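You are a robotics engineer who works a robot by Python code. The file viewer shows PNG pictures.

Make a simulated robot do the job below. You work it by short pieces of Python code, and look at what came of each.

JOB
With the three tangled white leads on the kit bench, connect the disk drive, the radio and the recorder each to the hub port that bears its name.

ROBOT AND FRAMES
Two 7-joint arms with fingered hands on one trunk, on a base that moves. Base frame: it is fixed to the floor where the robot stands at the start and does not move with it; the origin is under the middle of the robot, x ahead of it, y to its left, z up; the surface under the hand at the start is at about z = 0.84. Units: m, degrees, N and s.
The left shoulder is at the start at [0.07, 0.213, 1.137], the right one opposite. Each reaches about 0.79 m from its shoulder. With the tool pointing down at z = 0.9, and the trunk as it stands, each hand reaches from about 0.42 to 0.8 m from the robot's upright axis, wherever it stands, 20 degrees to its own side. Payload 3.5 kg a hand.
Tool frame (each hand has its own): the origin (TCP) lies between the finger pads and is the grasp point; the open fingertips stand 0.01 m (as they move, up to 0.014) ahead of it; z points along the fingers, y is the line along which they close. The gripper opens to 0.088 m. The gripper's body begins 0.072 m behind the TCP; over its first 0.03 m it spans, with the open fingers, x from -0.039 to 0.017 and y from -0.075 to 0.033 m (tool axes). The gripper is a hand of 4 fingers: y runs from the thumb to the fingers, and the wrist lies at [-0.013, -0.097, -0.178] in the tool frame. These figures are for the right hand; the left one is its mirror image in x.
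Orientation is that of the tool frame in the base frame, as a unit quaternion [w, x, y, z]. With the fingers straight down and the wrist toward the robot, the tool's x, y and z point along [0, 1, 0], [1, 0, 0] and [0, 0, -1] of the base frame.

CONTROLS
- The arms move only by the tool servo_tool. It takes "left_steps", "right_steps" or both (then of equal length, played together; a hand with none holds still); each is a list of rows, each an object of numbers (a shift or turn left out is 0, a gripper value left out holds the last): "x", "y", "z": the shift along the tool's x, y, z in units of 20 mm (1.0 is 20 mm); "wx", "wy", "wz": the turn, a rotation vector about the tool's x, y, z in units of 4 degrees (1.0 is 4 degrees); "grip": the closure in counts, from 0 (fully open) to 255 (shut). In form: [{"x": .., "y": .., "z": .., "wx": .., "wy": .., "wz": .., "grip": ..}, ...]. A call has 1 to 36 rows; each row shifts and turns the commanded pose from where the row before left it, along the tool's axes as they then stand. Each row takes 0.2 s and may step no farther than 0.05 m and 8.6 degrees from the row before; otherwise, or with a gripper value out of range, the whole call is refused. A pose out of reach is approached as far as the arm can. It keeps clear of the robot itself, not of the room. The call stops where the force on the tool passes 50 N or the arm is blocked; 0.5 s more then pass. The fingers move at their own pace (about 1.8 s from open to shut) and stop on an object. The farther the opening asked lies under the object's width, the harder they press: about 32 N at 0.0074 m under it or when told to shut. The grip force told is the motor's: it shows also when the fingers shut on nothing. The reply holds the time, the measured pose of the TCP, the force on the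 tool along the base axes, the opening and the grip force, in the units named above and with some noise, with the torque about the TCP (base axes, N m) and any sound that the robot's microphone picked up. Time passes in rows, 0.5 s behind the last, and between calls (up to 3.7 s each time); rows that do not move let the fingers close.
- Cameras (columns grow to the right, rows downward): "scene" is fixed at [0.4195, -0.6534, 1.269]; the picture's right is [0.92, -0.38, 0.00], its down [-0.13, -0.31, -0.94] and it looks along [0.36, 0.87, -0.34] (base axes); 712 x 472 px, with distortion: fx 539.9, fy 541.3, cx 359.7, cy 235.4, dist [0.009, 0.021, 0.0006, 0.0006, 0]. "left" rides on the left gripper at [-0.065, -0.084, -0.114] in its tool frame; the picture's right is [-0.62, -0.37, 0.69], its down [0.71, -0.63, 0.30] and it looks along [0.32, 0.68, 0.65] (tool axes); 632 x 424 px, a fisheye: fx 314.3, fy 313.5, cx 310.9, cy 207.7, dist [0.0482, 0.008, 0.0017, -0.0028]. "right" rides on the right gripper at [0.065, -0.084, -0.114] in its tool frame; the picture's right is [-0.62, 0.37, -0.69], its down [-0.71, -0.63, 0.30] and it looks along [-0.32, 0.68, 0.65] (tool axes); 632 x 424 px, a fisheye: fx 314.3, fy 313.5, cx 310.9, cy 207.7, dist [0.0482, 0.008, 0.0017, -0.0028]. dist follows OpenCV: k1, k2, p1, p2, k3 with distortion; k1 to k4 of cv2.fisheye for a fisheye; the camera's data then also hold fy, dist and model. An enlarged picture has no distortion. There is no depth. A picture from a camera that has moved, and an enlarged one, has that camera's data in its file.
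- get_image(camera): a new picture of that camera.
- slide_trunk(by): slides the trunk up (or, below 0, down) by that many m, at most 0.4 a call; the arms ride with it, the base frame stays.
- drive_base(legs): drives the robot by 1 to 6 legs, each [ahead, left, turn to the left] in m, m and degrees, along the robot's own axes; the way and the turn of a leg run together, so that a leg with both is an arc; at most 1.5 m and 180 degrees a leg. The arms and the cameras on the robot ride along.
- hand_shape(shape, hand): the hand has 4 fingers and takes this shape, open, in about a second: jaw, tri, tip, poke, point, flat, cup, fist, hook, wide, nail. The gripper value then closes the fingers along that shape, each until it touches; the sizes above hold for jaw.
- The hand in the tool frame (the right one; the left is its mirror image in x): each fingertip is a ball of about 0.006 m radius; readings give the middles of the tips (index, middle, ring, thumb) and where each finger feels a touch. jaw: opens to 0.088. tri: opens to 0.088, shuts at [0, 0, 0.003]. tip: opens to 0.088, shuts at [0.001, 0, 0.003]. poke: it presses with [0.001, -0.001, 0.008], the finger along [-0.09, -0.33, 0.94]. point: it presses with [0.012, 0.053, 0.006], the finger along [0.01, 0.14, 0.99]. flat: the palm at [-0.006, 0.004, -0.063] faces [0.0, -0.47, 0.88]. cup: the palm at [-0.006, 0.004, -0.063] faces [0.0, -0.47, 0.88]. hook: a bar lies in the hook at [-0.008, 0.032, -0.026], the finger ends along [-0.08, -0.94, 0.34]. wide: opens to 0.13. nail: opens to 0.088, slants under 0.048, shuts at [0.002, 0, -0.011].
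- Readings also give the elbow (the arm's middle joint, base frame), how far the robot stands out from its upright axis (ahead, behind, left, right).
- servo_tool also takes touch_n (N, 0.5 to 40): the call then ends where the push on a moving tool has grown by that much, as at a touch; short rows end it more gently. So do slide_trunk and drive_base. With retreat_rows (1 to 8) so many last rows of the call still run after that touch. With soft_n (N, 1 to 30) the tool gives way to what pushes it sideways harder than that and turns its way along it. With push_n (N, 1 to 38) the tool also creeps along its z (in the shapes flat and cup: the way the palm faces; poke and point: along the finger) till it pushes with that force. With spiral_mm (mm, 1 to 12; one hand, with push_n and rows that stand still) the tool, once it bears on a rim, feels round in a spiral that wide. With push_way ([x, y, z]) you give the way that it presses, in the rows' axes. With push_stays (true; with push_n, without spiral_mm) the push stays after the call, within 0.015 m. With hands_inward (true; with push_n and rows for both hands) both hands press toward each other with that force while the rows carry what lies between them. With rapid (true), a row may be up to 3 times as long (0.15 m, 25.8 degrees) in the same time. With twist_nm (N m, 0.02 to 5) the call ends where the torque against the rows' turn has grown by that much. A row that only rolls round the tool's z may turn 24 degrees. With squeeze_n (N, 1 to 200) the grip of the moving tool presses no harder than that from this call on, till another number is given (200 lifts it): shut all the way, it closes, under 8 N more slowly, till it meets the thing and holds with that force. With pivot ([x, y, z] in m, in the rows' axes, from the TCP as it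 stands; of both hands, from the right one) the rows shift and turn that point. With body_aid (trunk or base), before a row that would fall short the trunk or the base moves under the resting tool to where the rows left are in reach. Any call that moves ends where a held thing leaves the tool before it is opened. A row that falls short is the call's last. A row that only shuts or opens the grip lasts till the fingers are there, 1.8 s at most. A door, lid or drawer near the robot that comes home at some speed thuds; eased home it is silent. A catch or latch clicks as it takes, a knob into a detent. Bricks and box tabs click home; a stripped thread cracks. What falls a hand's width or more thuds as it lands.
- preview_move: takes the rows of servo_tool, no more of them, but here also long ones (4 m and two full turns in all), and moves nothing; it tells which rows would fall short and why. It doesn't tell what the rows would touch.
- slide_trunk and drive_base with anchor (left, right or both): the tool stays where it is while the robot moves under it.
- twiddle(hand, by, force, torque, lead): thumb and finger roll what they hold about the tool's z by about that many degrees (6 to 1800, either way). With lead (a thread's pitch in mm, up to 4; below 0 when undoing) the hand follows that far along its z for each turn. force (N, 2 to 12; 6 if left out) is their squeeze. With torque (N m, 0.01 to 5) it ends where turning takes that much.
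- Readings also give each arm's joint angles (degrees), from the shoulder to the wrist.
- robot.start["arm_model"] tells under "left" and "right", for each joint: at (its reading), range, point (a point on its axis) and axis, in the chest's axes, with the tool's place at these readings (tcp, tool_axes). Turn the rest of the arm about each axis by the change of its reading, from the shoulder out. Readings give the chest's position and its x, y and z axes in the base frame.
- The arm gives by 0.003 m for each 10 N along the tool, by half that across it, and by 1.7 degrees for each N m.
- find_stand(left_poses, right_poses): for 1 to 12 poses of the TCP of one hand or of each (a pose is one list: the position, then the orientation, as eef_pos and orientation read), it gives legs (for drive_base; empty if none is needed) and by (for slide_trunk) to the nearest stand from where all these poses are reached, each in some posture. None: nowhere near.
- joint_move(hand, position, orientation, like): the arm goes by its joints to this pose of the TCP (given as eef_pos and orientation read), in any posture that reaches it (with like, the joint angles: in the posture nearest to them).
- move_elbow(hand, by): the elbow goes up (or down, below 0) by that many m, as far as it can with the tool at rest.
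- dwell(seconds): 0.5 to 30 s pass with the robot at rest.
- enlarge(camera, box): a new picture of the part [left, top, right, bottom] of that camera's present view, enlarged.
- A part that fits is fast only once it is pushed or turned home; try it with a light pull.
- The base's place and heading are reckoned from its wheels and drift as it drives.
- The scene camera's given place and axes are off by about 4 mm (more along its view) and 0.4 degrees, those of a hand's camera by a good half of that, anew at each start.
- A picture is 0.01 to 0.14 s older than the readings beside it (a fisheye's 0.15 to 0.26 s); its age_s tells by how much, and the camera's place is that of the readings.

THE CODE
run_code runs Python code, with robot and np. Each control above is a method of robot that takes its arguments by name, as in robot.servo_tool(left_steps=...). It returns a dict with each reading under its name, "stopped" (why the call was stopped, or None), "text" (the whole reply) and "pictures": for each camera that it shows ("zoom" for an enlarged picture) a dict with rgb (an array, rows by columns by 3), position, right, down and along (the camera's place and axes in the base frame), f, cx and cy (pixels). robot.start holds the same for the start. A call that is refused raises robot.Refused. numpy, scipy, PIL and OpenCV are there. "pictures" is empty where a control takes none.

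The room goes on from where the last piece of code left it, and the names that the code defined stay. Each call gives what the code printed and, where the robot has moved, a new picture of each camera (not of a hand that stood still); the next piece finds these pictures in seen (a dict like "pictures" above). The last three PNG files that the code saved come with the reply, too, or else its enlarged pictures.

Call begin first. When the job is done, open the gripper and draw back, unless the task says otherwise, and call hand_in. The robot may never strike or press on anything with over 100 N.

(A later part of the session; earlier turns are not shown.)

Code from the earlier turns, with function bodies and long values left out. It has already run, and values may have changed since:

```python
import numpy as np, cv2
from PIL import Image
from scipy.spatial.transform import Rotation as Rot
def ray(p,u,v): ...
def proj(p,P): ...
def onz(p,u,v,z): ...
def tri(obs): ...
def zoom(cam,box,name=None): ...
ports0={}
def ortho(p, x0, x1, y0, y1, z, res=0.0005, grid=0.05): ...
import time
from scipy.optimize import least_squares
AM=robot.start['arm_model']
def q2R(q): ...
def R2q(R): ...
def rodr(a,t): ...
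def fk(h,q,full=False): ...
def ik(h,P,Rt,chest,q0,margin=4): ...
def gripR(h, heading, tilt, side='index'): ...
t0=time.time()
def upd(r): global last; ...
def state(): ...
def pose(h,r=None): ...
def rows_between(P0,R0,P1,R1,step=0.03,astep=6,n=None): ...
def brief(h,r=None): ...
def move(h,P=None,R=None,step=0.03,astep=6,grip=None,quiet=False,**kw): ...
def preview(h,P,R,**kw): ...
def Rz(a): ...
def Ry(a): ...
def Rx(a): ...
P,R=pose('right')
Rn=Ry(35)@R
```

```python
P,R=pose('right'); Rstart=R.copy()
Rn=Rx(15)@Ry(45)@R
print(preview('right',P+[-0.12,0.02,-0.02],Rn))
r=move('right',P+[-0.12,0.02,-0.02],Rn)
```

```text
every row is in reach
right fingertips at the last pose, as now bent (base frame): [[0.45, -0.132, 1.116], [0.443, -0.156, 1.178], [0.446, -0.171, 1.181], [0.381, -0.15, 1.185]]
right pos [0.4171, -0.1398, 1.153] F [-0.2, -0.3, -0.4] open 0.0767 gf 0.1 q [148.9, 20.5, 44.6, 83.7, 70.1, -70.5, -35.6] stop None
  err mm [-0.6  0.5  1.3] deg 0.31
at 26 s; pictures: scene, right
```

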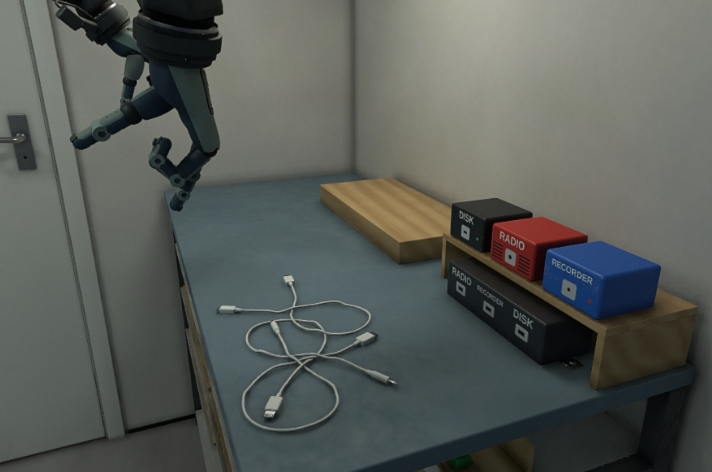

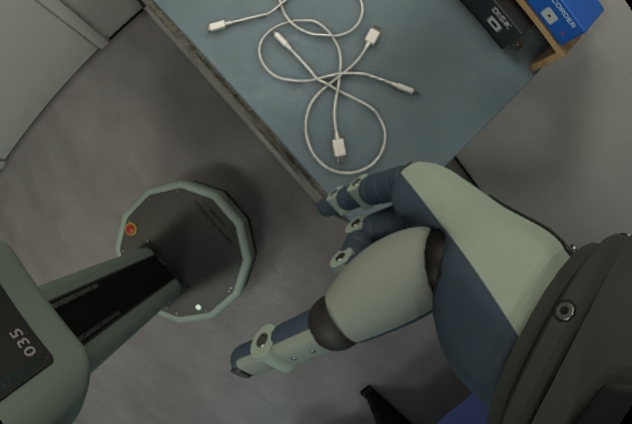

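```python
pr=seen['right']
print([onz(pr,u,v,0.847) for u,v in ((160,10),(250,105),(325,195))])
print([onz(pr,u,v,0.0) for u,v in ((143,3),(230,105),(315,200))])
def ikb(h,P,Rt,base,cz,q0=None):
    B=Rz(base[2]); Pl=B.T@(np.array(P)-np.array([base[0],base[1],0])); 
    return ik(h,Pl,B.T@Rt,np.array([0.004,0,cz]),np.array(AM[h]['at']) if q0 is None else q0)
PT={'hRADIO':[0.875,0.04,0.88],'hREC':[0.875,-0.037,0.88],'hDISK':[0.875,-0.115,0.88],'DISK':[0.905,0.085,0.96],'RADIO':[0.905,-0.037,0.96],'REC':[0.905,-0.16,0.96]}
for base,cz in (((0.18,0,0),1.136),((0.18,0,0),1.04),((0.18,-0.1,15),1.1),((0.18,0.0,-20),1.1),((0.18,-0.1,0),1.1)):
  for h,side,tilt in (('right','ring',38),('left','ring',38)):
    out=[]
    for k,P in PT.items():
        q,e,ea=ikb(h,P,gripR(h,0,tilt,side),base,cz)
        out.append('%s %.0f/%.0f e%.0f'%(k,e*1000,ea,q[3]))
    print(base,cz,h,out,np.round(q))
```

```text
[array([0.4775, 0.2697, 0.847 ]), array([0.481 , 0.0289, 0.847 ]), array([ 0.4755, -0.1451,  0.847 ])]
[array([0.5102, 1.0906, 0.    ]), array([0.4942, 0.3529, 0.    ]), array([ 0.497 , -0.1908,  0.    ])]
(0.18, 0, 0) 1.136 right ['hRADIO 0/0 e50', 'hREC 0/0 e59', 'hDISK 0/0 e62', 'DISK 0/0 e20', 'RADIO 0/0 e49', 'REC 0/0 e51'] [ 105.   22.   42.   51.   -0.  -36. -121.]
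(0.18, 0, 0) 1.136 left ['hRADIO 0/0 e59', 'hREC 0/0 e51', 'hDISK 0/0 e31', 'DISK 0/0 e51', 'RADIO 0/0 e38', 'REC 12/9 e21'] [  93.  -19.   49.   21.    8.  -22. -110.]
(0.18, 0, 0) 1.04 right ['hRADIO 0/0 e56', 'hREC 0/0 e64', 'hDISK 0/0 e66', 'DISK 0/0 e13', 'RADIO 0/0 e46', 'REC 0/0 e49'] [ 115.   21.   42.   49.    5.  -44. -118.]
(0.18, 0, 0) 1.04 left ['hRADIO 0/0 e64', 'hREC 0/0 e56', 'hDISK 0/0 e40', 'DISK 0/0 e49', 'RADIO 0/0 e35', 'REC 11/9 e22'] [104. -19.  45.  22.   7. -29. -99.]
(0.18, -0.1, 15) 1.1 right ['hRADIO 0/0 e64', 'hREC 0/0 e75', 'hDISK 0/0 e82', 'DISK 0/0 e40', 'RADIO 0/0 e66', 'REC 0/0 e75'] [ 120.   38.   40.   75.   10.  -21. -119.]
(0.18, -0.1, 15) 1.1 left ['hRADIO 0/0 e27', 'hREC 0/0 e21', 'hDISK 6/5 e25', 'DISK 6/6 e11', 'RADIO 6/6 e11', 'REC 21/15 e29'] [  94.  -19.   68.   29.   12.  -18. -131.]
(0.18, 0.0, -20) 1.1 right ['hRADIO 22/14 e34', 'hREC 9/7 e25', 'hDISK 4/4 e11', 'DISK 45/23 e38', 'RADIO 17/13 e24', 'REC 11/10 e11'] [  93.  -14.   47.   11.   -0.  -46. -120.]
(0.18, 0.0, -20) 1.1 left ['hRADIO 0/0 e88', 'hREC 0/0 e84', 'hDISK 0/0 e76', 'DISK 0/0 e81', 'RADIO 0/0 e76', 'REC 0/0 e59'] [115.  10.  35.  59.   7. -16. -95.]
(0.18, -0.1, 0) 1.1 right ['hRADIO 0/0 e24', 'hREC 0/0 e50', 'hDISK 0/0 e60', 'DISK 17/12 e24', 'RADIO 0/0 e31', 'REC 0/0 e51'] [ 109.   11.   43.   51.    4.  -32. -113.]
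(0.18, -0.1, 0) 1.1 left ['hRADIO 0/0 e64', 'hREC 0/0 e63', 'hDISK 0/0 e57', 'DISK 0/0 e50', 'RADIO 0/0 e51', 'REC 0/0 e33'] [104.  -8.  37.  33.  -0. -34. -98.]
at 26 s; pictures: none, as the robot has not moved
```

```python
r=move('right',[0.50,-0.18,1.16],Rstart)
r=upd(robot.drive_base(legs=[[0.175,-0.02,0]],touch_n=10))
print(r['text'])
```

```text
right pos [0.4999, -0.1823, 1.1598] F [-0.2, 0.3, -0.2] open 0.0767 gf 0.1 q [158.5, 31.1, 49.4, 105.7, 60.6, -19.1, -20.1] stop None
  err mm [-0.1 -2.3 -0.2] deg 0.54
t: 34.0
left_eef_pos: [0.6367, 0.2028, 1.1662]
left_orientation: [0.0, 0.707, 0.708, -0.001]
left_wrist_force: [0.0, -0.5, 0.0]
left_ft_torque: [0.01, -0.03, -0.02]
left_opening: 0.088
left_grasp_force: 0.0
left_shape: tip
left_fingertips: [[0.0001, 0.0492, 0.0019], [0.0069, -0.0027, -0.0389], [0.0214, -0.0052, -0.0463], [0.0005, -0.05, 0.0016]]
left_joint angles: [164.0, 40.8, 50.6, 112.6, 67.2, -20.0, -23.7]
left_elbow: [0.3296, 0.3716, 1.3619]
right_eef_pos: [0.6756, -0.2004, 1.1598]
right_orientation: [0.001, 0.705, 0.709, 0.003]
right_wrist_force: [1.0, -0.3, 0.1]
right_ft_torque: [-0.03, 0.03, 0.02]
right_opening: 0.0767
right_grasp_force: 0.1
right_shape: tip
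right_fingertips: [[0.0002, 0.0488, 0.0023], [-0.007, -0.003, -0.0389], [-0.021, -0.0062, -0.0455], [-0.0002, -0.0499, 0.0012]]
right_joint angles: [158.5, 31.2, 49.5, 105.7, 60.6, -19.2, -20.0]
right_elbow: [0.3583, -0.3647, 1.3752]
trunk travel left (down, up): [-0.701, 0.139]
robot x, y, heading: [0.1716, -0.0157, -0.1]
stands out: [0.557, 0.265, 0.464, 0.421]
chest position: [0.1778, -0.02, 1.1381]
chest axes: [[1.0, 0.0, -0.0032], [0.0, 1.0, 0.0], [0.0032, 0.0, 1.0]]
at 34 s; pictures: scene, right, left
```

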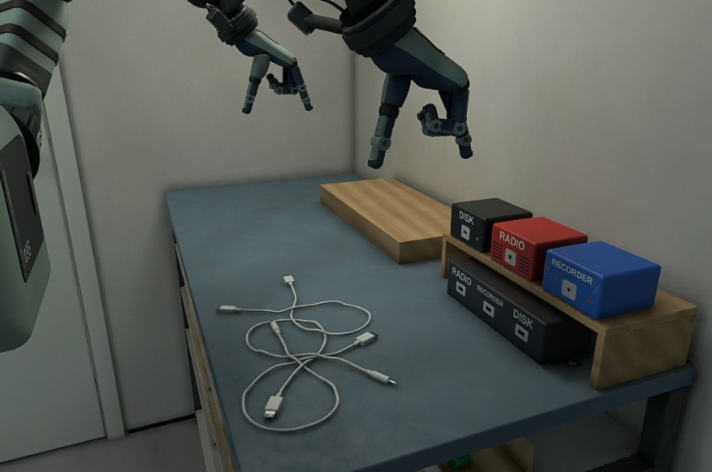

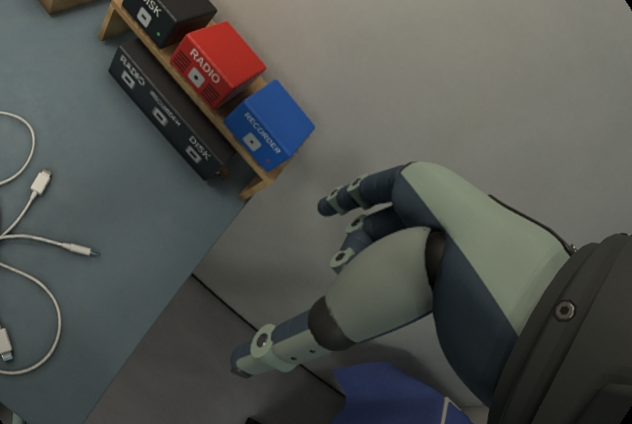

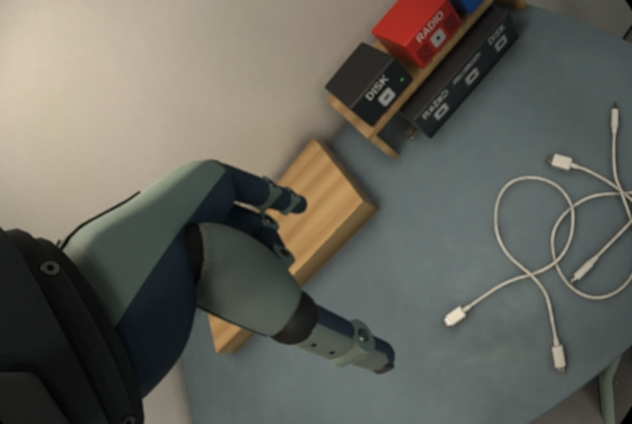

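```python
Rr0=gripR('right',0,38,'ring')
print(preview('right',[0.76,-0.10,1.03],Rr0))
r=move('right',[0.76,-0.10,1.03],Rr0,grip=190)
print(last['right_elbow'])
```

```text
every row is in reach
right fingertips at the last pose, as now bent (base frame): [[0.762, -0.051, 1.029], [0.742, -0.103, 1.065], [0.749, -0.106, 1.079], [0.761, -0.15, 1.03]]
right pos [0.76, -0.0993, 1.0311] F [0.2, 0.5, -0.6] open 0.0231 gf 0.0 q [132.9, 31.5, 41.6, 102.0, 10.2, -9.9, -111.6] stop None
  err mm [0.  0.7 1.1] deg 0.35
[0.4524, -0.3701, 1.3003]
at 40 s; pictures: scene, right
```

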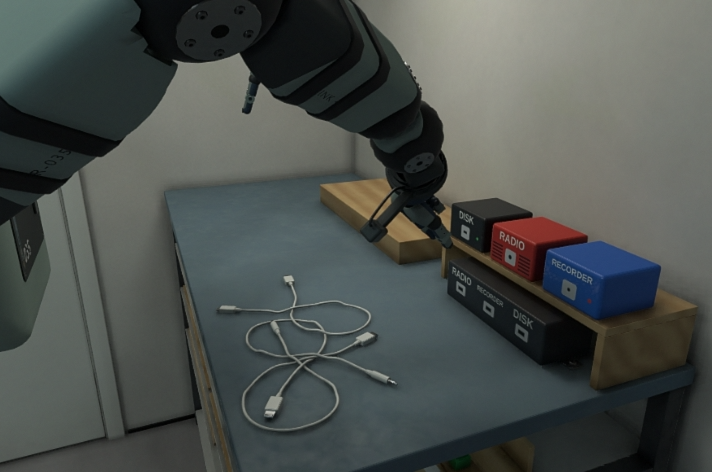

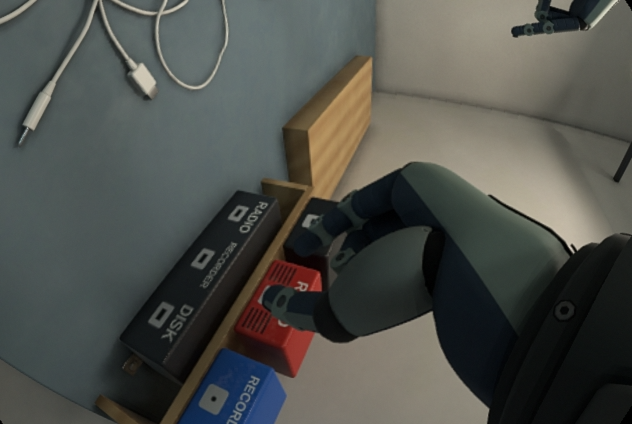

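```python
PORT={k:v[0].copy() for k,v in ports0.items()}
CAMS={'scene':(712,472),'left':(632,424),'right':(632,424)}
def campic(cam):
    return robot.get_image(camera=cam)['pictures'][cam]
def zoomat(cam,P,half=0.03,pic=None,name=None,minpx=54):
    pic=pic or campic(cam)
    u,v=proj(pic,P)[0]; d=np.linalg.norm(np.array(P)-pic['position'])
    s=max(minpx,half/d*pic['f']); W,H=CAMS[cam]
    if not(0<u<W and 0<v<H): return None
    sx=s; sy=s*(H/W if cam=='scene' else 1)
    l=np.clip(u-sx,0,W-2*sx); t=np.clip(v-sy,0,H-2*sy)
    return zoom(cam,[l,t,l+2*sx,t+2*sy],name)
def rect(p,O,eu,ev,hu,hv,res):
    us=np.arange(-hu,hu+res/2,res); vs=np.arange(-hv,hv+res/2,res)
    U,V=np.meshgrid(us,vs)
    Pn=np.array(O)[None]+U.ravel()[:,None]*np.array(eu)[None]+V.ravel()[:,None]*np.array(ev)[None]
    uv=proj(p,Pn).reshape(*U.shape,2).astype(np.float32)
    return cv2.remap(p['rgb'],uv[...,0],uv[...,1],cv2.INTER_CUBIC)
from scipy import ndimage as ndi
def detect_port(p,O,res=0.0002,h=0.026):
    im=rect(p,O,[0,-1,0],[0,0,-1],h,h,res)
    g=cv2.GaussianBlur(im.min(2).astype(np.float32),(0,0),1.2)
    n=g.shape[0]; c=n//2; w=int(0.012/res)
    hi=np.percentile(g[c-w:c+w,c-w:c+w],80); lo=np.percentile(g,20)
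    m=g>(hi+lo)/2
    m=ndi.binary_fill_holes(m); m=ndi.binary_opening(m,iterations=int(0.002/res))
    lab,k=ndi.label(m)
    if k==0: return None
    ar=ndi.sum(m,lab,range(1,k+1)); j=int(np.argmax(ar))+1
    yy,xx=np.nonzero(lab==j); cu,cv_=xx.mean(),yy.mean()
    X=np.array(O)+np.array([0,-(cu*res-h),-(cv_*res-h)])
    im=np.ascontiguousarray(im); cv2.drawMarker(im,(int(round(cu)),int(round(cv_))),(0,255,0),0,10,1)
    sz=((xx.max()-xx.min()+1)*res*1000,(yy.max()-yy.min()+1)*res*1000,len(xx)*res*res*1e6)
    return X,im,sz
OBS=[]
def observe_ports(cam,names=None,save=None):
    pic=campic(cam); ims=[]; out=[]
    for k in names or PORT:
        z=zoomat(cam,PORT[k],0.035,pic)
        if z is None: continue
        d=detect_port(z,PORT[k])
        if d is None: continue
        X,im,sz=d; u,v=proj(z,X)[0]; o,dr=ray(z,u,v)
        cv2.putText(im,k,(3,14),0,0.5,(255,255,0),1); ims.append(im)
        out.append(dict(cam=cam,k=k,o=o,d=dr,Rc=np.array([z['right'],z['down'],z['along']]).T,sz=sz))
        print(cam,k,X,np.round(sz,1))
    if save and ims: Image.fromarray(np.hstack(ims)).save(save)
    return out
o1=observe_ports('right',save='a.png'); o2=observe_ports('scene',save='b.png'); o3=observe_ports('left',save='c.png')
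```

```text
right hRADIO [0.8876 0.0366 0.8805] [ 27.   17.2 452.6]
right hREC [ 0.8879 -0.0396  0.8806] [ 27.   17.2 452.8]
right hDISK [ 0.8888 -0.1159  0.8803] [ 27.   17.4 457.6]
right DISK [0.9185 0.0815 0.9535] [ 24.6  15.  257.3]
right RADIO [ 0.9194 -0.0418  0.9726] [ 45.4  29.8 668.8]
right REC [ 0.9203 -0.1586  0.959 ] [ 24.8  21.8 519. ]
scene hRADIO [0.8876 0.0402 0.8807] [ 27.8  17.8 483.8]
scene hREC [ 0.8879 -0.0381  0.8805] [ 28.   17.8 484.4]
scene hDISK [ 0.8888 -0.1159  0.88  ] [ 28.   17.8 486.2]
scene DISK [0.9185 0.0838 0.9619] [ 25.2  22.2 542.3]
scene RADIO [ 0.9194 -0.038   0.9616] [ 25.4  22.4 547.2]
scene REC [ 0.9203 -0.1602  0.9612] [ 25.2  22.2 544.7]
left hRADIO [0.8876 0.0483 0.8811] [ 27.6  18.  483.8]
left hREC [ 0.8879 -0.0296  0.8804] [ 27.6  18.  485.8]
left hDISK [ 0.8888 -0.1084  0.8792] [ 28.   18.2 491.8]
left DISK [0.9185 0.0922 0.961 ] [ 24.8  22.2 534.5]
left RADIO [ 0.9194 -0.0296  0.9601] [ 25.2  22.2 542.3]
at 40 s; pictures: a.png, b.png, c.png
```

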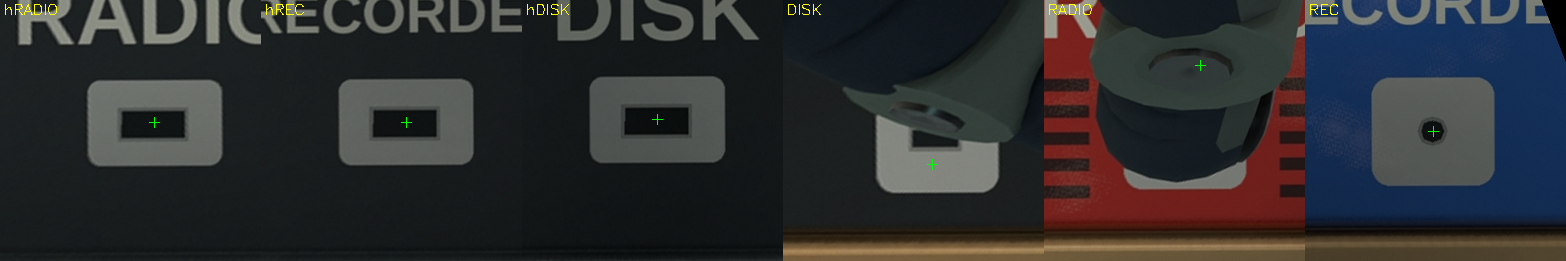

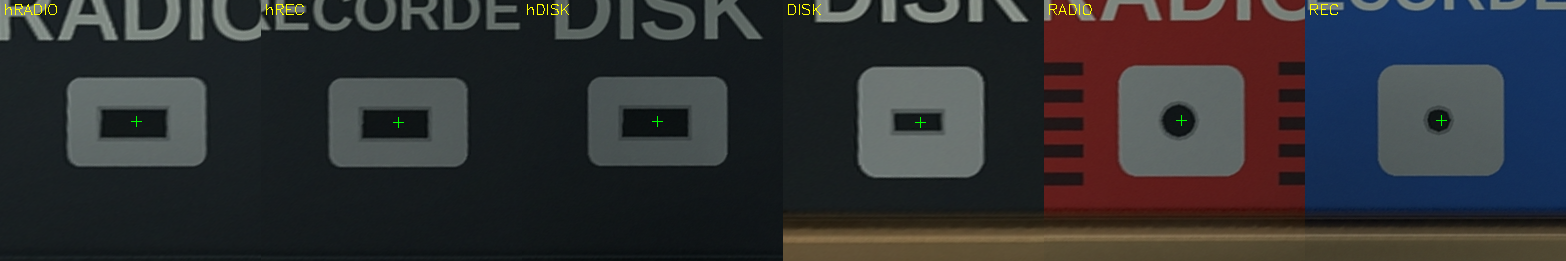

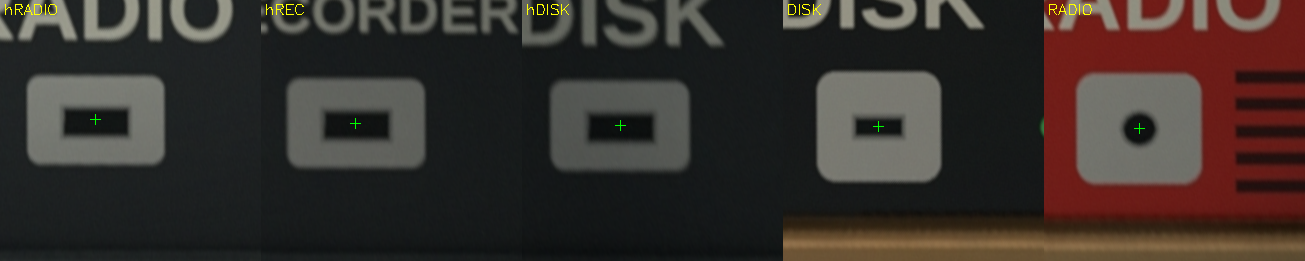

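```python
def detect_port(p,O,res=0.0002,h=0.026):
    im=rect(p,O,[0,-1,0],[0,0,-1],h,h,res)
    g=cv2.GaussianBlur(im.min(2).astype(np.float32),(0,0),1.0)
    n=g.shape[0]; c=n//2; w=int(0.012/res)
    hi=np.percentile(g[c-w:c+w,c-w:c+w],80); lo=np.percentile(g,20)
    m0=g>(hi+lo)/2
    m=ndi.binary_fill_holes(m0); m=ndi.binary_opening(m,iterations=int(0.002/res))
    lab,k=ndi.label(m)
    if k==0: return None
    ar=ndi.sum(m,lab,range(1,k+1)); j=int(np.argmax(ar))+1
    yy,xx=np.nonzero(lab==j); bu,bv=xx.mean(),yy.mean()
    inner=ndi.binary_erosion(lab==j,iterations=8)
    if inner.sum()==0: return None
    bz=np.percentile(g[inner],75); wgt=np.clip((bz*0.9-g)/(bz*0.3),0,1)*inner
    if wgt.sum()<50: return None
    cv_,cu=ndi.center_of_mass(wgt)
    X=np.array(O)+np.array([0,-(cu*res-h),-(cv_*res-h)])
    im=np.ascontiguousarray(im); cv2.drawMarker(im,(int(round(cu)),int(round(cv_))),(0,255,0),0,10,1)
    sz=((xx.max()-xx.min()+1)*res*1000,(yy.max()-yy.min()+1)*res*1000,len(xx)*res*res*1e6,np.hypot(cu-bu,cv_-bv)*res*1000)
    return X,im,sz
def good(o):
    w,hh,a,off=o['sz']
    if o['k'][0]=='h': return 25.5<w<29 and 16<hh<19 and off<0.9
    return 23<w<26.5 and 20.5<hh<23.5 and off<0.9
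def collect(cam,save=None):
    import io,contextlib
    with contextlib.redirect_stdout(io.StringIO()): o=observe_ports(cam,save=save)
    g=[x for x in o if good(x)]; n=len(set(x.get('view') for x in OBS))
    for x in g: x['view']=n
    OBS.extend(g); print(cam,[x['k'] for x in g],'rejected',[x['k'] for x in o if not good(x)])
OBS=[]
collect('scene'); collect('left'); collect('right')
for P,hd,tl in (([0.80,-0.13,0.99],0,38),([0.78,0.0,1.0],-15,38),([0.80,-0.02,1.08],-25,20),([0.76,-0.12,0.93],-20,38),([0.80,-0.05,1.04],-50,10)):
    move('right',P,gripR('right',hd,tl,'ring')); state(); collect('right')
```

```text
scene ['hRADIO', 'hREC', 'hDISK', 'DISK', 'RADIO', 'REC'] rejected []
left ['hRADIO', 'hREC', 'hDISK', 'DISK', 'RADIO'] rejected []
right ['hRADIO', 'hREC', 'hDISK', 'REC'] rejected ['RADIO']
right pos [0.7996, -0.1301, 0.9888] F [-0.2, 0.4, 0.2] open 0.0231 gf 0.0 q [124.4, 31.4, 38.7, 91.2, 4.2, -14.5, -117.6] stop None
  err mm [-0.4 -0.1 -1.2] deg 0.41
right ['hRADIO', 'hREC', 'hDISK', 'RADIO'] rejected ['REC']
right pos [0.7816, 0.0019, 0.9998] F [0.5, 0.2, -0.4] open 0.0231 gf 0.0 q [124.7, 10.9, 50.4, 93.2, 21.9, 7.1, -90.1] stop None
  err mm [ 1.6  1.9 -0.2] deg 0.13
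right ['hRADIO', 'hREC', 'hDISK', 'RADIO'] rejected ['DISK']
right pos [0.7976, -0.0233, 1.0815] F [-0.1, 0.8, -0.1] open 0.0231 gf 0.1 q [129.3, 9.9, 53.7, 73.7, 31.8, -23.0, -79.2] stop None
  err mm [-2.4 -3.3  1.5] deg 0.26
right ['hRADIO', 'hREC', 'hDISK', 'DISK', 'REC'] rejected ['RADIO']
right pos [0.7605, -0.1181, 0.9309] F [0.1, -0.1, 0.0] open 0.0231 gf 0.0 q [121.2, 28.6, 41.0, 107.1, 13.8, 18.1, -100.8] stop None
  err mm [0.5 1.9 0.9] deg 0.34
right ['hRADIO', 'hREC', 'DISK', 'REC'] rejected ['hDISK', 'RADIO']
right pos [0.8005, -0.0508, 1.0352] F [0.5, 0.2, -0.5] open 0.0231 gf 0.1 q [124.3, 10.6, 56.2, 74.6, 41.8, -13.6, -59.0] stop None
  err mm [ 0.5 -0.8 -4.8] deg 0.54
right ['hRADIO', 'hREC', 'hDISK', 'DISK', 'REC'] rejected ['RADIO']
at 51 s; pictures: scene, right, 133_zoom.png, 134_zoom.png, 135_zoom.png
```

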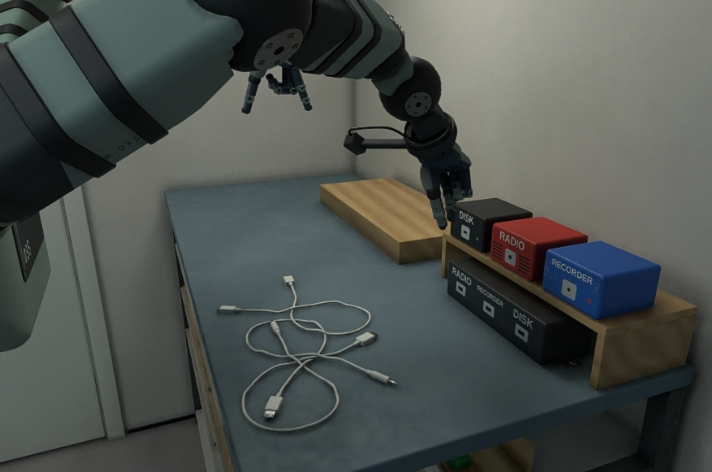

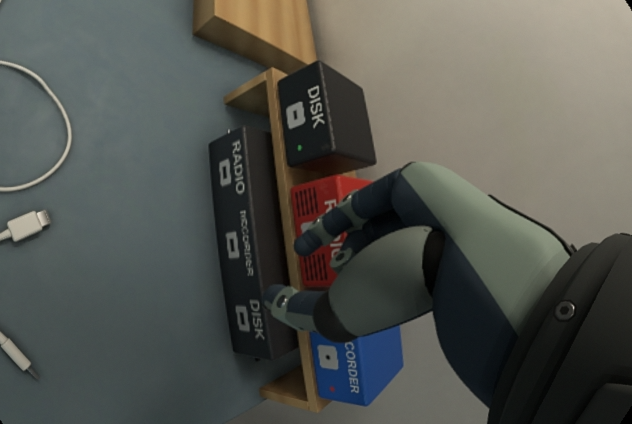

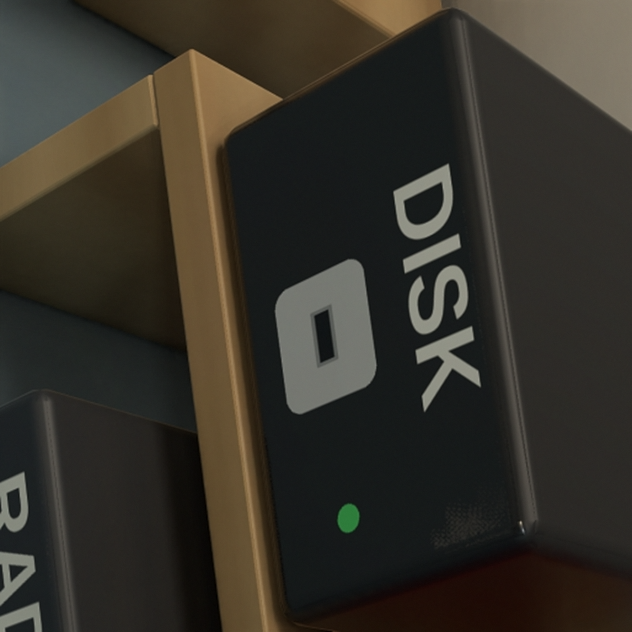

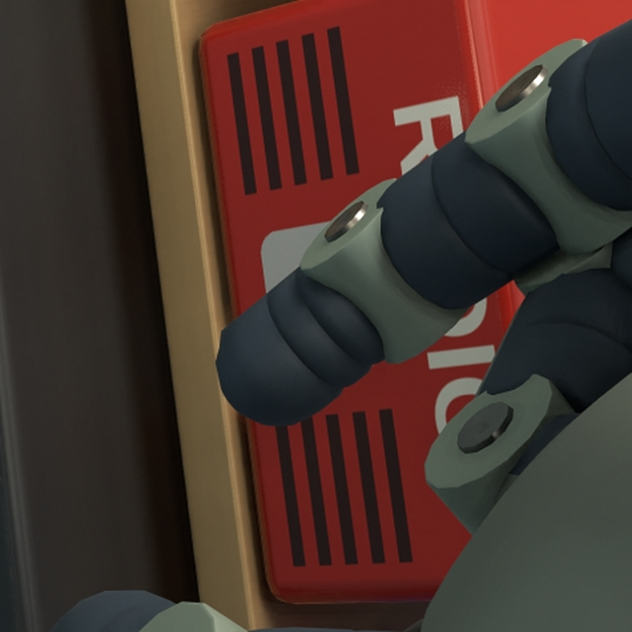

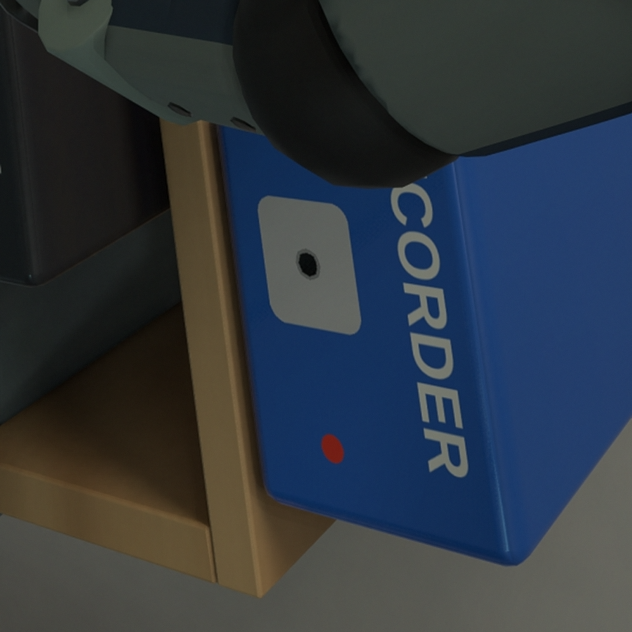

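```python
def blank(): Image.fromarray(np.zeros((8,8,3),np.uint8)).save('z.png')
brief('right')
move('right',[0.70,-0.27,1.10],gripR('right',-40,15,'ring'))
first=True
for P,hd,tl in (([0.76,0.08,1.05],0,38),([0.80,0.06,0.99],0,38),([0.78,-0.04,1.0],15,38),([0.80,0.0,1.08],25,20),([0.76,0.04,0.93],20,38),([0.80,0.0,1.04],50,10)):
    move('left',P,gripR('left',hd,tl,'ring'),grip=190); state(); brief('left'); collect('left')
blank()
```

```text
right pos [0.8009, -0.0497, 1.0357] F [0.2, -0.4, 0.1] open 0.0231 gf 0.1 q [124.4, 10.7, 56.3, 74.7, 41.8, -13.6, -59.0] stop None
right pos [0.7018, -0.2715, 1.1016] F [0.1, -0.2, 0.1] open 0.0231 gf 0.1 q [150.0, 50.9, 45.7, 102.7, 47.3, -22.1, -86.5] stop None
  err mm [ 1.8 -1.5  1.6] deg 0.11
left pos [0.7593, 0.081, 1.0523] F [-0.3, 0.4, 0.1] open 0.0211 gf 0.0 q [133.3, 36.6, 46.6, 101.1, 16.6, -14.2, -115.1] stop None
  err mm [-0.7  1.   2.3] deg 0.52
left pos [0.759, 0.081, 1.0524] F [0.6, -0.3, -1.1] open 0.0211 gf 0.1 q [133.3, 36.6, 46.6, 101.3, 16.7, -14.1, -115.0] stop None
left ['hRADIO', 'DISK', 'RADIO', 'REC'] rejected ['hREC', 'hDISK']
left pos [0.8001, 0.0631, 0.9916] F [0.3, 0.3, -0.4] open 0.0211 gf 0.2 q [120.8, 30.5, 47.3, 91.1, 11.4, -11.4, -118.9] stop None
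  err mm [0.1 3.1 1.6] deg 0.24
left pos [0.8002, 0.0631, 0.9915] F [1.2, 0.7, 0.8] open 0.0211 gf 0.1 q [120.8, 30.5, 47.3, 91.1, 11.4, -11.4, -118.9] stop None
left ['hRADIO', 'DISK', 'RADIO'] rejected ['hREC', 'hDISK', 'REC']
left pos [0.7822, -0.0409, 0.9974] F [-0.5, -0.9, 0.4] open 0.0211 gf 0.1 q [121.2, 13.0, 55.2, 92.7, 25.5, 8.8, -93.8] stop None
  err mm [ 2.2 -0.9 -2.6] deg 0.35
left pos [0.7819, -0.0432, 0.999] F [-0.1, -0.8, -0.1] open 0.0211 gf 0.1 q [121.2, 13.0, 55.2, 92.7, 25.5, 8.8, -93.9] stop None
left ['hRADIO', 'hREC', 'hDISK'] rejected ['RADIO', 'REC']
left pos [0.7982, 0.0003, 1.0764] F [-0.2, -0.7, 0.3] open 0.0211 gf 0.1 q [127.0, 13.5, 58.1, 74.6, 36.4, -21.3, -83.8] stop None
  err mm [-1.8  0.3 -3.6] deg 0.39
left pos [0.7984, 0.0002, 1.0762] F [0.1, 0.1, 0.2] open 0.0211 gf 0.0 q [127.0, 13.5, 58.1, 74.7, 36.3, -21.1, -83.9] stop None
left ['hRADIO', 'hREC', 'hDISK', 'DISK', 'RADIO', 'REC'] rejected []
left pos [0.761, 0.0399, 0.9318] F [-0.3, -0.8, 0.4] open 0.0211 gf 0.1 q [117.4, 25.0, 48.5, 105.4, 20.0, 20.9, -98.1] stop None
  err mm [ 1.  -0.1  1.8] deg 0.21
left pos [0.761, 0.0398, 0.9317] F [0.3, -0.2, -0.2] open 0.0211 gf 0.1 q [117.4, 24.9, 48.5, 105.3, 20.1, 20.7, -98.1] stop None
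left ['hDISK', 'DISK'] rejected ['hRADIO', 'REC']
left pos [0.7998, -0.0009, 1.0391] F [-0.7, -0.1, 0.1] open 0.0211 gf 0.1 q [121.9, 10.2, 62.1, 72.5, 47.0, -11.9, -61.9] stop None
  err mm [-0.2 -0.9 -0.9] deg 0.54
left pos [0.7999, -0.0011, 1.0386] F [0.3, -0.3, -0.9] open 0.0211 gf 0.1 q [121.8, 10.2, 62.0, 72.5, 47.0, -11.9, -61.9] stop None
left ['hRADIO', 'hREC', 'hDISK', 'DISK', 'REC'] rejected []
at 69 s; pictures: scene, right, left, z.png
```

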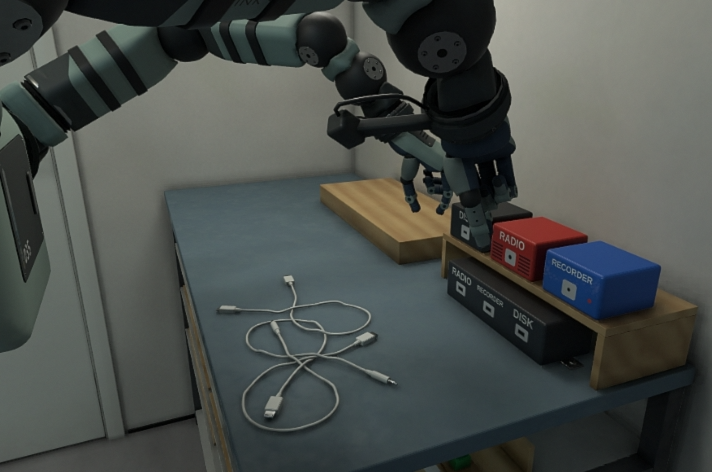

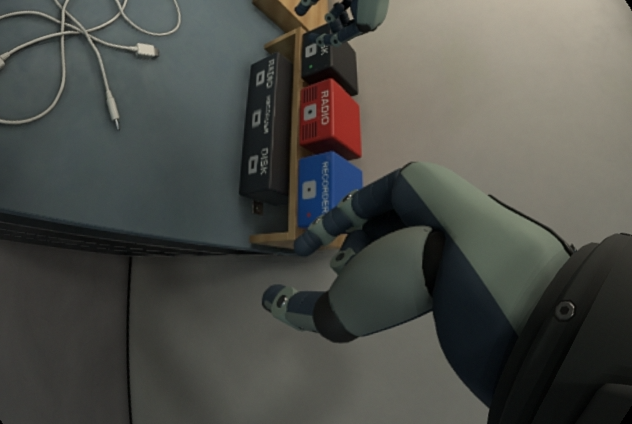

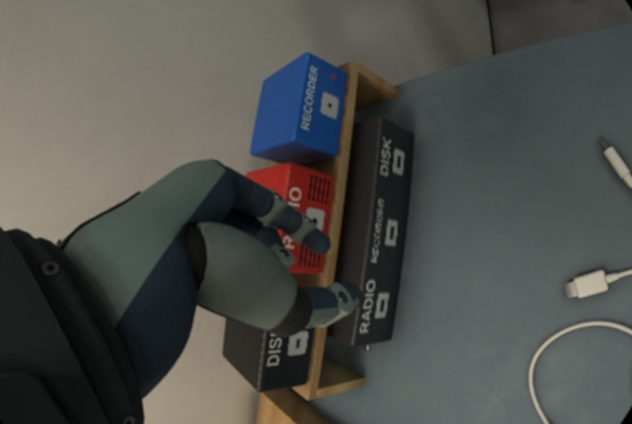

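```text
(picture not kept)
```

```python
collect('right')
KEYS=list(PORT); CN=['scene','right','left']
def corr_ray(o,d,Rc,c):  # c: 3 shift (cam axes), 3 rot (cam axes)
    return o+Rc@c[:3], Rc@Rot.from_rotvec(c[3:]).as_matrix()@Rc.T@d
def bundle(obs,show=True):
    views=sorted(set(o['view'] for o in obs))
    def res(x):
        X=x[:18].reshape(6,3); C=x[18:36].reshape(3,6); V=x[36:].reshape(-1,6); r=[]
        for ob in obs:
            c=C[CN.index(ob['cam'])]+(V[views.index(ob['view'])] if ob['cam']!='scene' else 0)
            o,d=corr_ray(ob['o'],ob['d'],ob['Rc'],c)
            v=X[KEYS.index(ob['k'])]-o; e=v-d*(v@d); r+=list(e/0.00015)
        r+=list(C[0,:3]/0.006)+list(C[0,3:]/np.radians(0.5))
        for i in (1,2): r+=list(C[i,:3]/0.002)+list(C[i,3:]/np.radians(0.25))
        r+=list(V[:,:3].ravel()/0.0003)+list(V[:,3:].ravel()/np.radians(0.07))
        return np.array(r)
    x0=np.r_[np.array([PORT[k] for k in KEYS]).ravel(),np.zeros(18+6*len(views))]
    s=least_squares(res,x0,x_scale=1e-3)
    x=s.x; r=res(x)[:3*len(obs)].reshape(-1,3)*0.15
    cov=np.linalg.inv(s.jac.T@s.jac); sd=np.sqrt(np.diag(cov))
    if show:
        for i,k in enumerate(KEYS): print(k,x[3*i:3*i+3],sd[3*i:3*i+3]*1000)
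        for i,c in enumerate(CN): print(c,x[18+6*i:21+6*i]*1000,np.degrees(x[21+6*i:24+6*i]))
        print('rms mm',np.sqrt((r**2).sum(1).mean()),'max',np.linalg.norm(r,axis=1).max())
        V=x[36:].reshape(-1,6); print(np.c_[V[:,:3]*1000,np.degrees(V[:,3:])].round(2))
    return {k:x[3*i:3*i+3] for i,k in enumerate(KEYS)},{c:x[18+6*i:24+6*i] for i,c in enumerate(CN)}
PORT1,CC=bundle(OBS); blank()
```

```text
right ['hRADIO', 'hREC', 'hDISK', 'DISK', 'RADIO', 'REC'] rejected []
hRADIO [0.8975 0.0488 0.8714] [0.4292 0.4114 0.6305]
hREC [ 0.8974 -0.0311  0.8714] [0.4168 0.4122 0.6292]
hDISK [ 0.8973 -0.1108  0.8714] [0.4284 0.4297 0.6393]
DISK [0.9294 0.0936 0.9539] [0.4597 0.4616 0.6391]
RADIO [ 0.9293 -0.0311  0.9538] [0.4157 0.4609 0.6367]
REC [ 0.9292 -0.1557  0.9536] [0.4568 0.4903 0.6533]
scene [3.1635 5.4989 1.5052] [0.1448 0.0492 0.0518]
right [-0.1743 -2.3687  1.1872] [0.0585 0.1226 0.0444]
left [-1.6244 -1.769  -1.8425] [-0.2815 -0.2247 -0.0009]
rms mm 0.09943996270933231 max 0.2308497556467138
[[-0.   -0.   -0.    0.    0.   -0.  ]
 [ 0.05  0.08  0.08 -0.06 -0.01  0.01]
 [-0.17  0.15 -0.33 -0.11  0.02  0.12]
 [-0.33 -0.   -0.08  0.   -0.12 -0.01]
 [-0.41 -0.03  0.29  0.04 -0.09  0.01]
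 [ 0.24 -0.13  0.19  0.08  0.07 -0.05]
 [ 0.45  0.09  0.32 -0.05  0.08 -0.08]
 [ 0.09 -0.02 -0.34  0.   -0.   -0.  ]
 [-0.2  -0.14 -0.02  0.06 -0.08  0.01]
 [ 0.04 -0.04  0.2   0.02  0.01  0.  ]
 [ 0.11 -0.1  -0.26  0.02  0.06 -0.  ]
 [-0.1  -0.3  -0.15  0.08 -0.01 -0.02]
 [ 0.01  0.11  0.07 -0.04  0.   -0.01]
 [ 0.05  0.34  0.05 -0.11  0.    0.01]
 [ 0.12 -0.11 -0.03  0.05  0.06  0.01]]
at 69 s; pictures: z.png
```

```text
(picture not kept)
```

```python
PORT=PORT1
def fix(p,cam):
    if p.get('fixed'): return p
    p=dict(p); Rc=np.array([p['right'],p['down'],p['along']]).T; c=CC[cam]
    U,_,Vt=np.linalg.svd(Rc); Rc=U@Vt
    p['position']=np.array(p['position'])+Rc@c[:3]; Rn=Rc@Rot.from_rotvec(c[3:]).as_matrix()
    p['right'],p['down'],p['along']=Rn.T; p['fixed']=True; p['cam']=cam; return p
def campic(cam): return fix(robot.get_image(camera=cam)['pictures'][cam],cam)
def zoom(cam,box,name=None):
    r=robot.enlarge(camera=cam,box=[int(b) for b in box]); p=fix(r['pictures']['zoom'],cam)
    if name: Image.fromarray(p['rgb']).save(name)
    return p
move('left',[0.66,0.22,1.05],gripR('left',70,0,'ring'))
move('right',[0.68,-0.17,1.03],gripR('right',-70,0,'ring'))
state()
pr=campic('right'); pl=campic('left')
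Image.fromarray(np.hstack([ortho(pr,0.46,0.80,-0.2,0.3,0.843,0.0006),ortho(pl,0.46,0.80,-0.2,0.3,0.843,0.0006)])).save('a.png')
```

```text
left pos [0.6588, 0.2191, 1.0519] F [0.0, 0.5, 0.0] open 0.0211 gf 0.0 q [140.1, 59.2, 60.2, 117.1, 61.3, -5.7, -50.1] stop None
  err mm [-1.2 -0.9  1.9] deg 0.28
right pos [0.679, -0.1693, 1.03] F [0.4, -0.6, 0.1] open 0.0231 gf 0.0 q [139.3, 40.2, 53.0, 116.5, 49.1, -1.2, -34.1] stop None
  err mm [-1.   0.7  0. ] deg 0.17
at 73 s; pictures: scene, right, left, a.png
```

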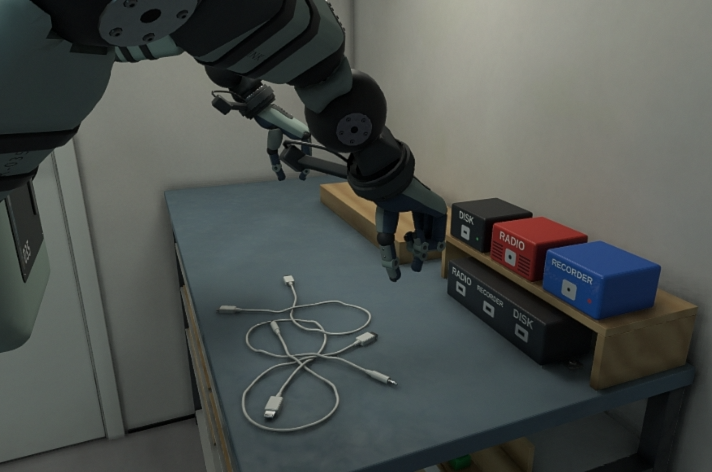

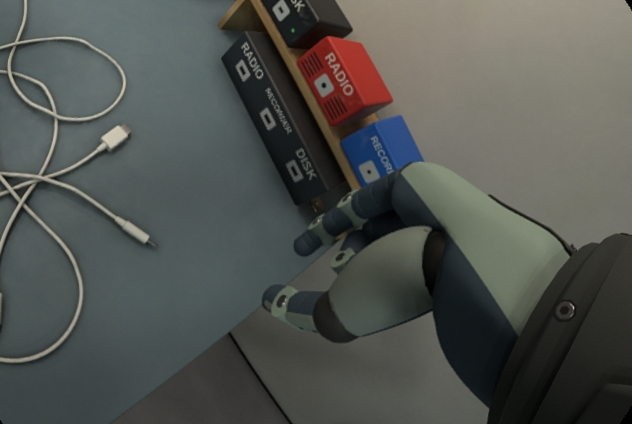

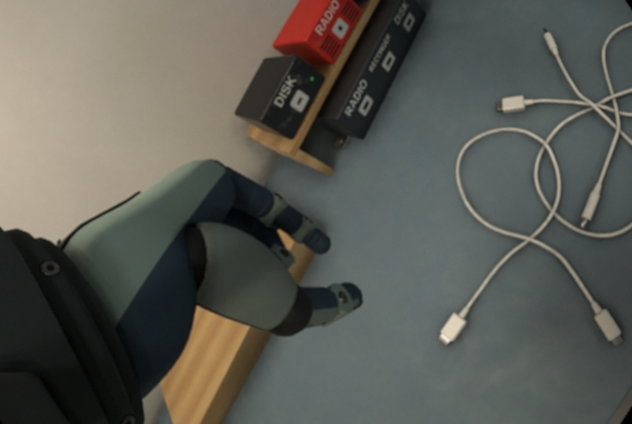

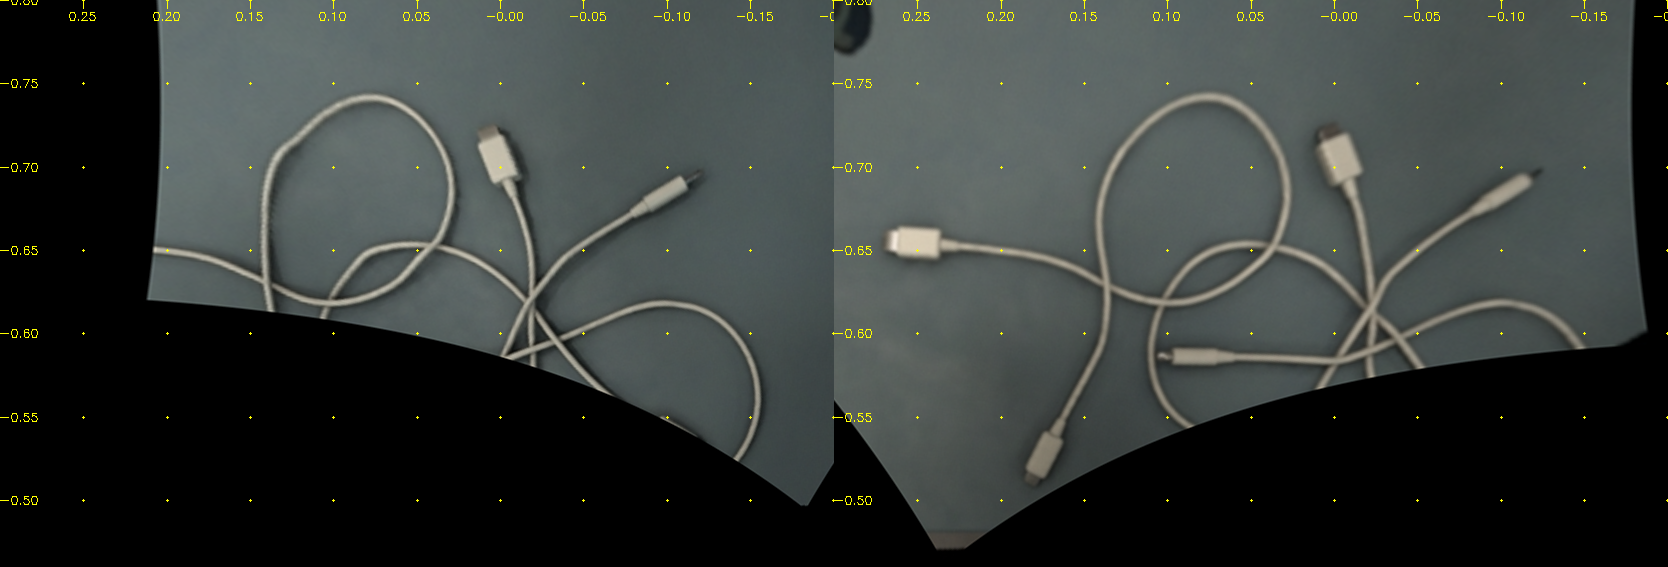

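```python
Pb=np.array([0.708,0.001,0.846])
z1=zoomat('right',Pb,0.03,name='a.png'); z2=zoomat('left',Pb,0.03,name='b.png'); z3=zoomat('scene',Pb,0.03,name='c.png')
```

```text
at 73 s; pictures: a.png, b.png, c.png
```

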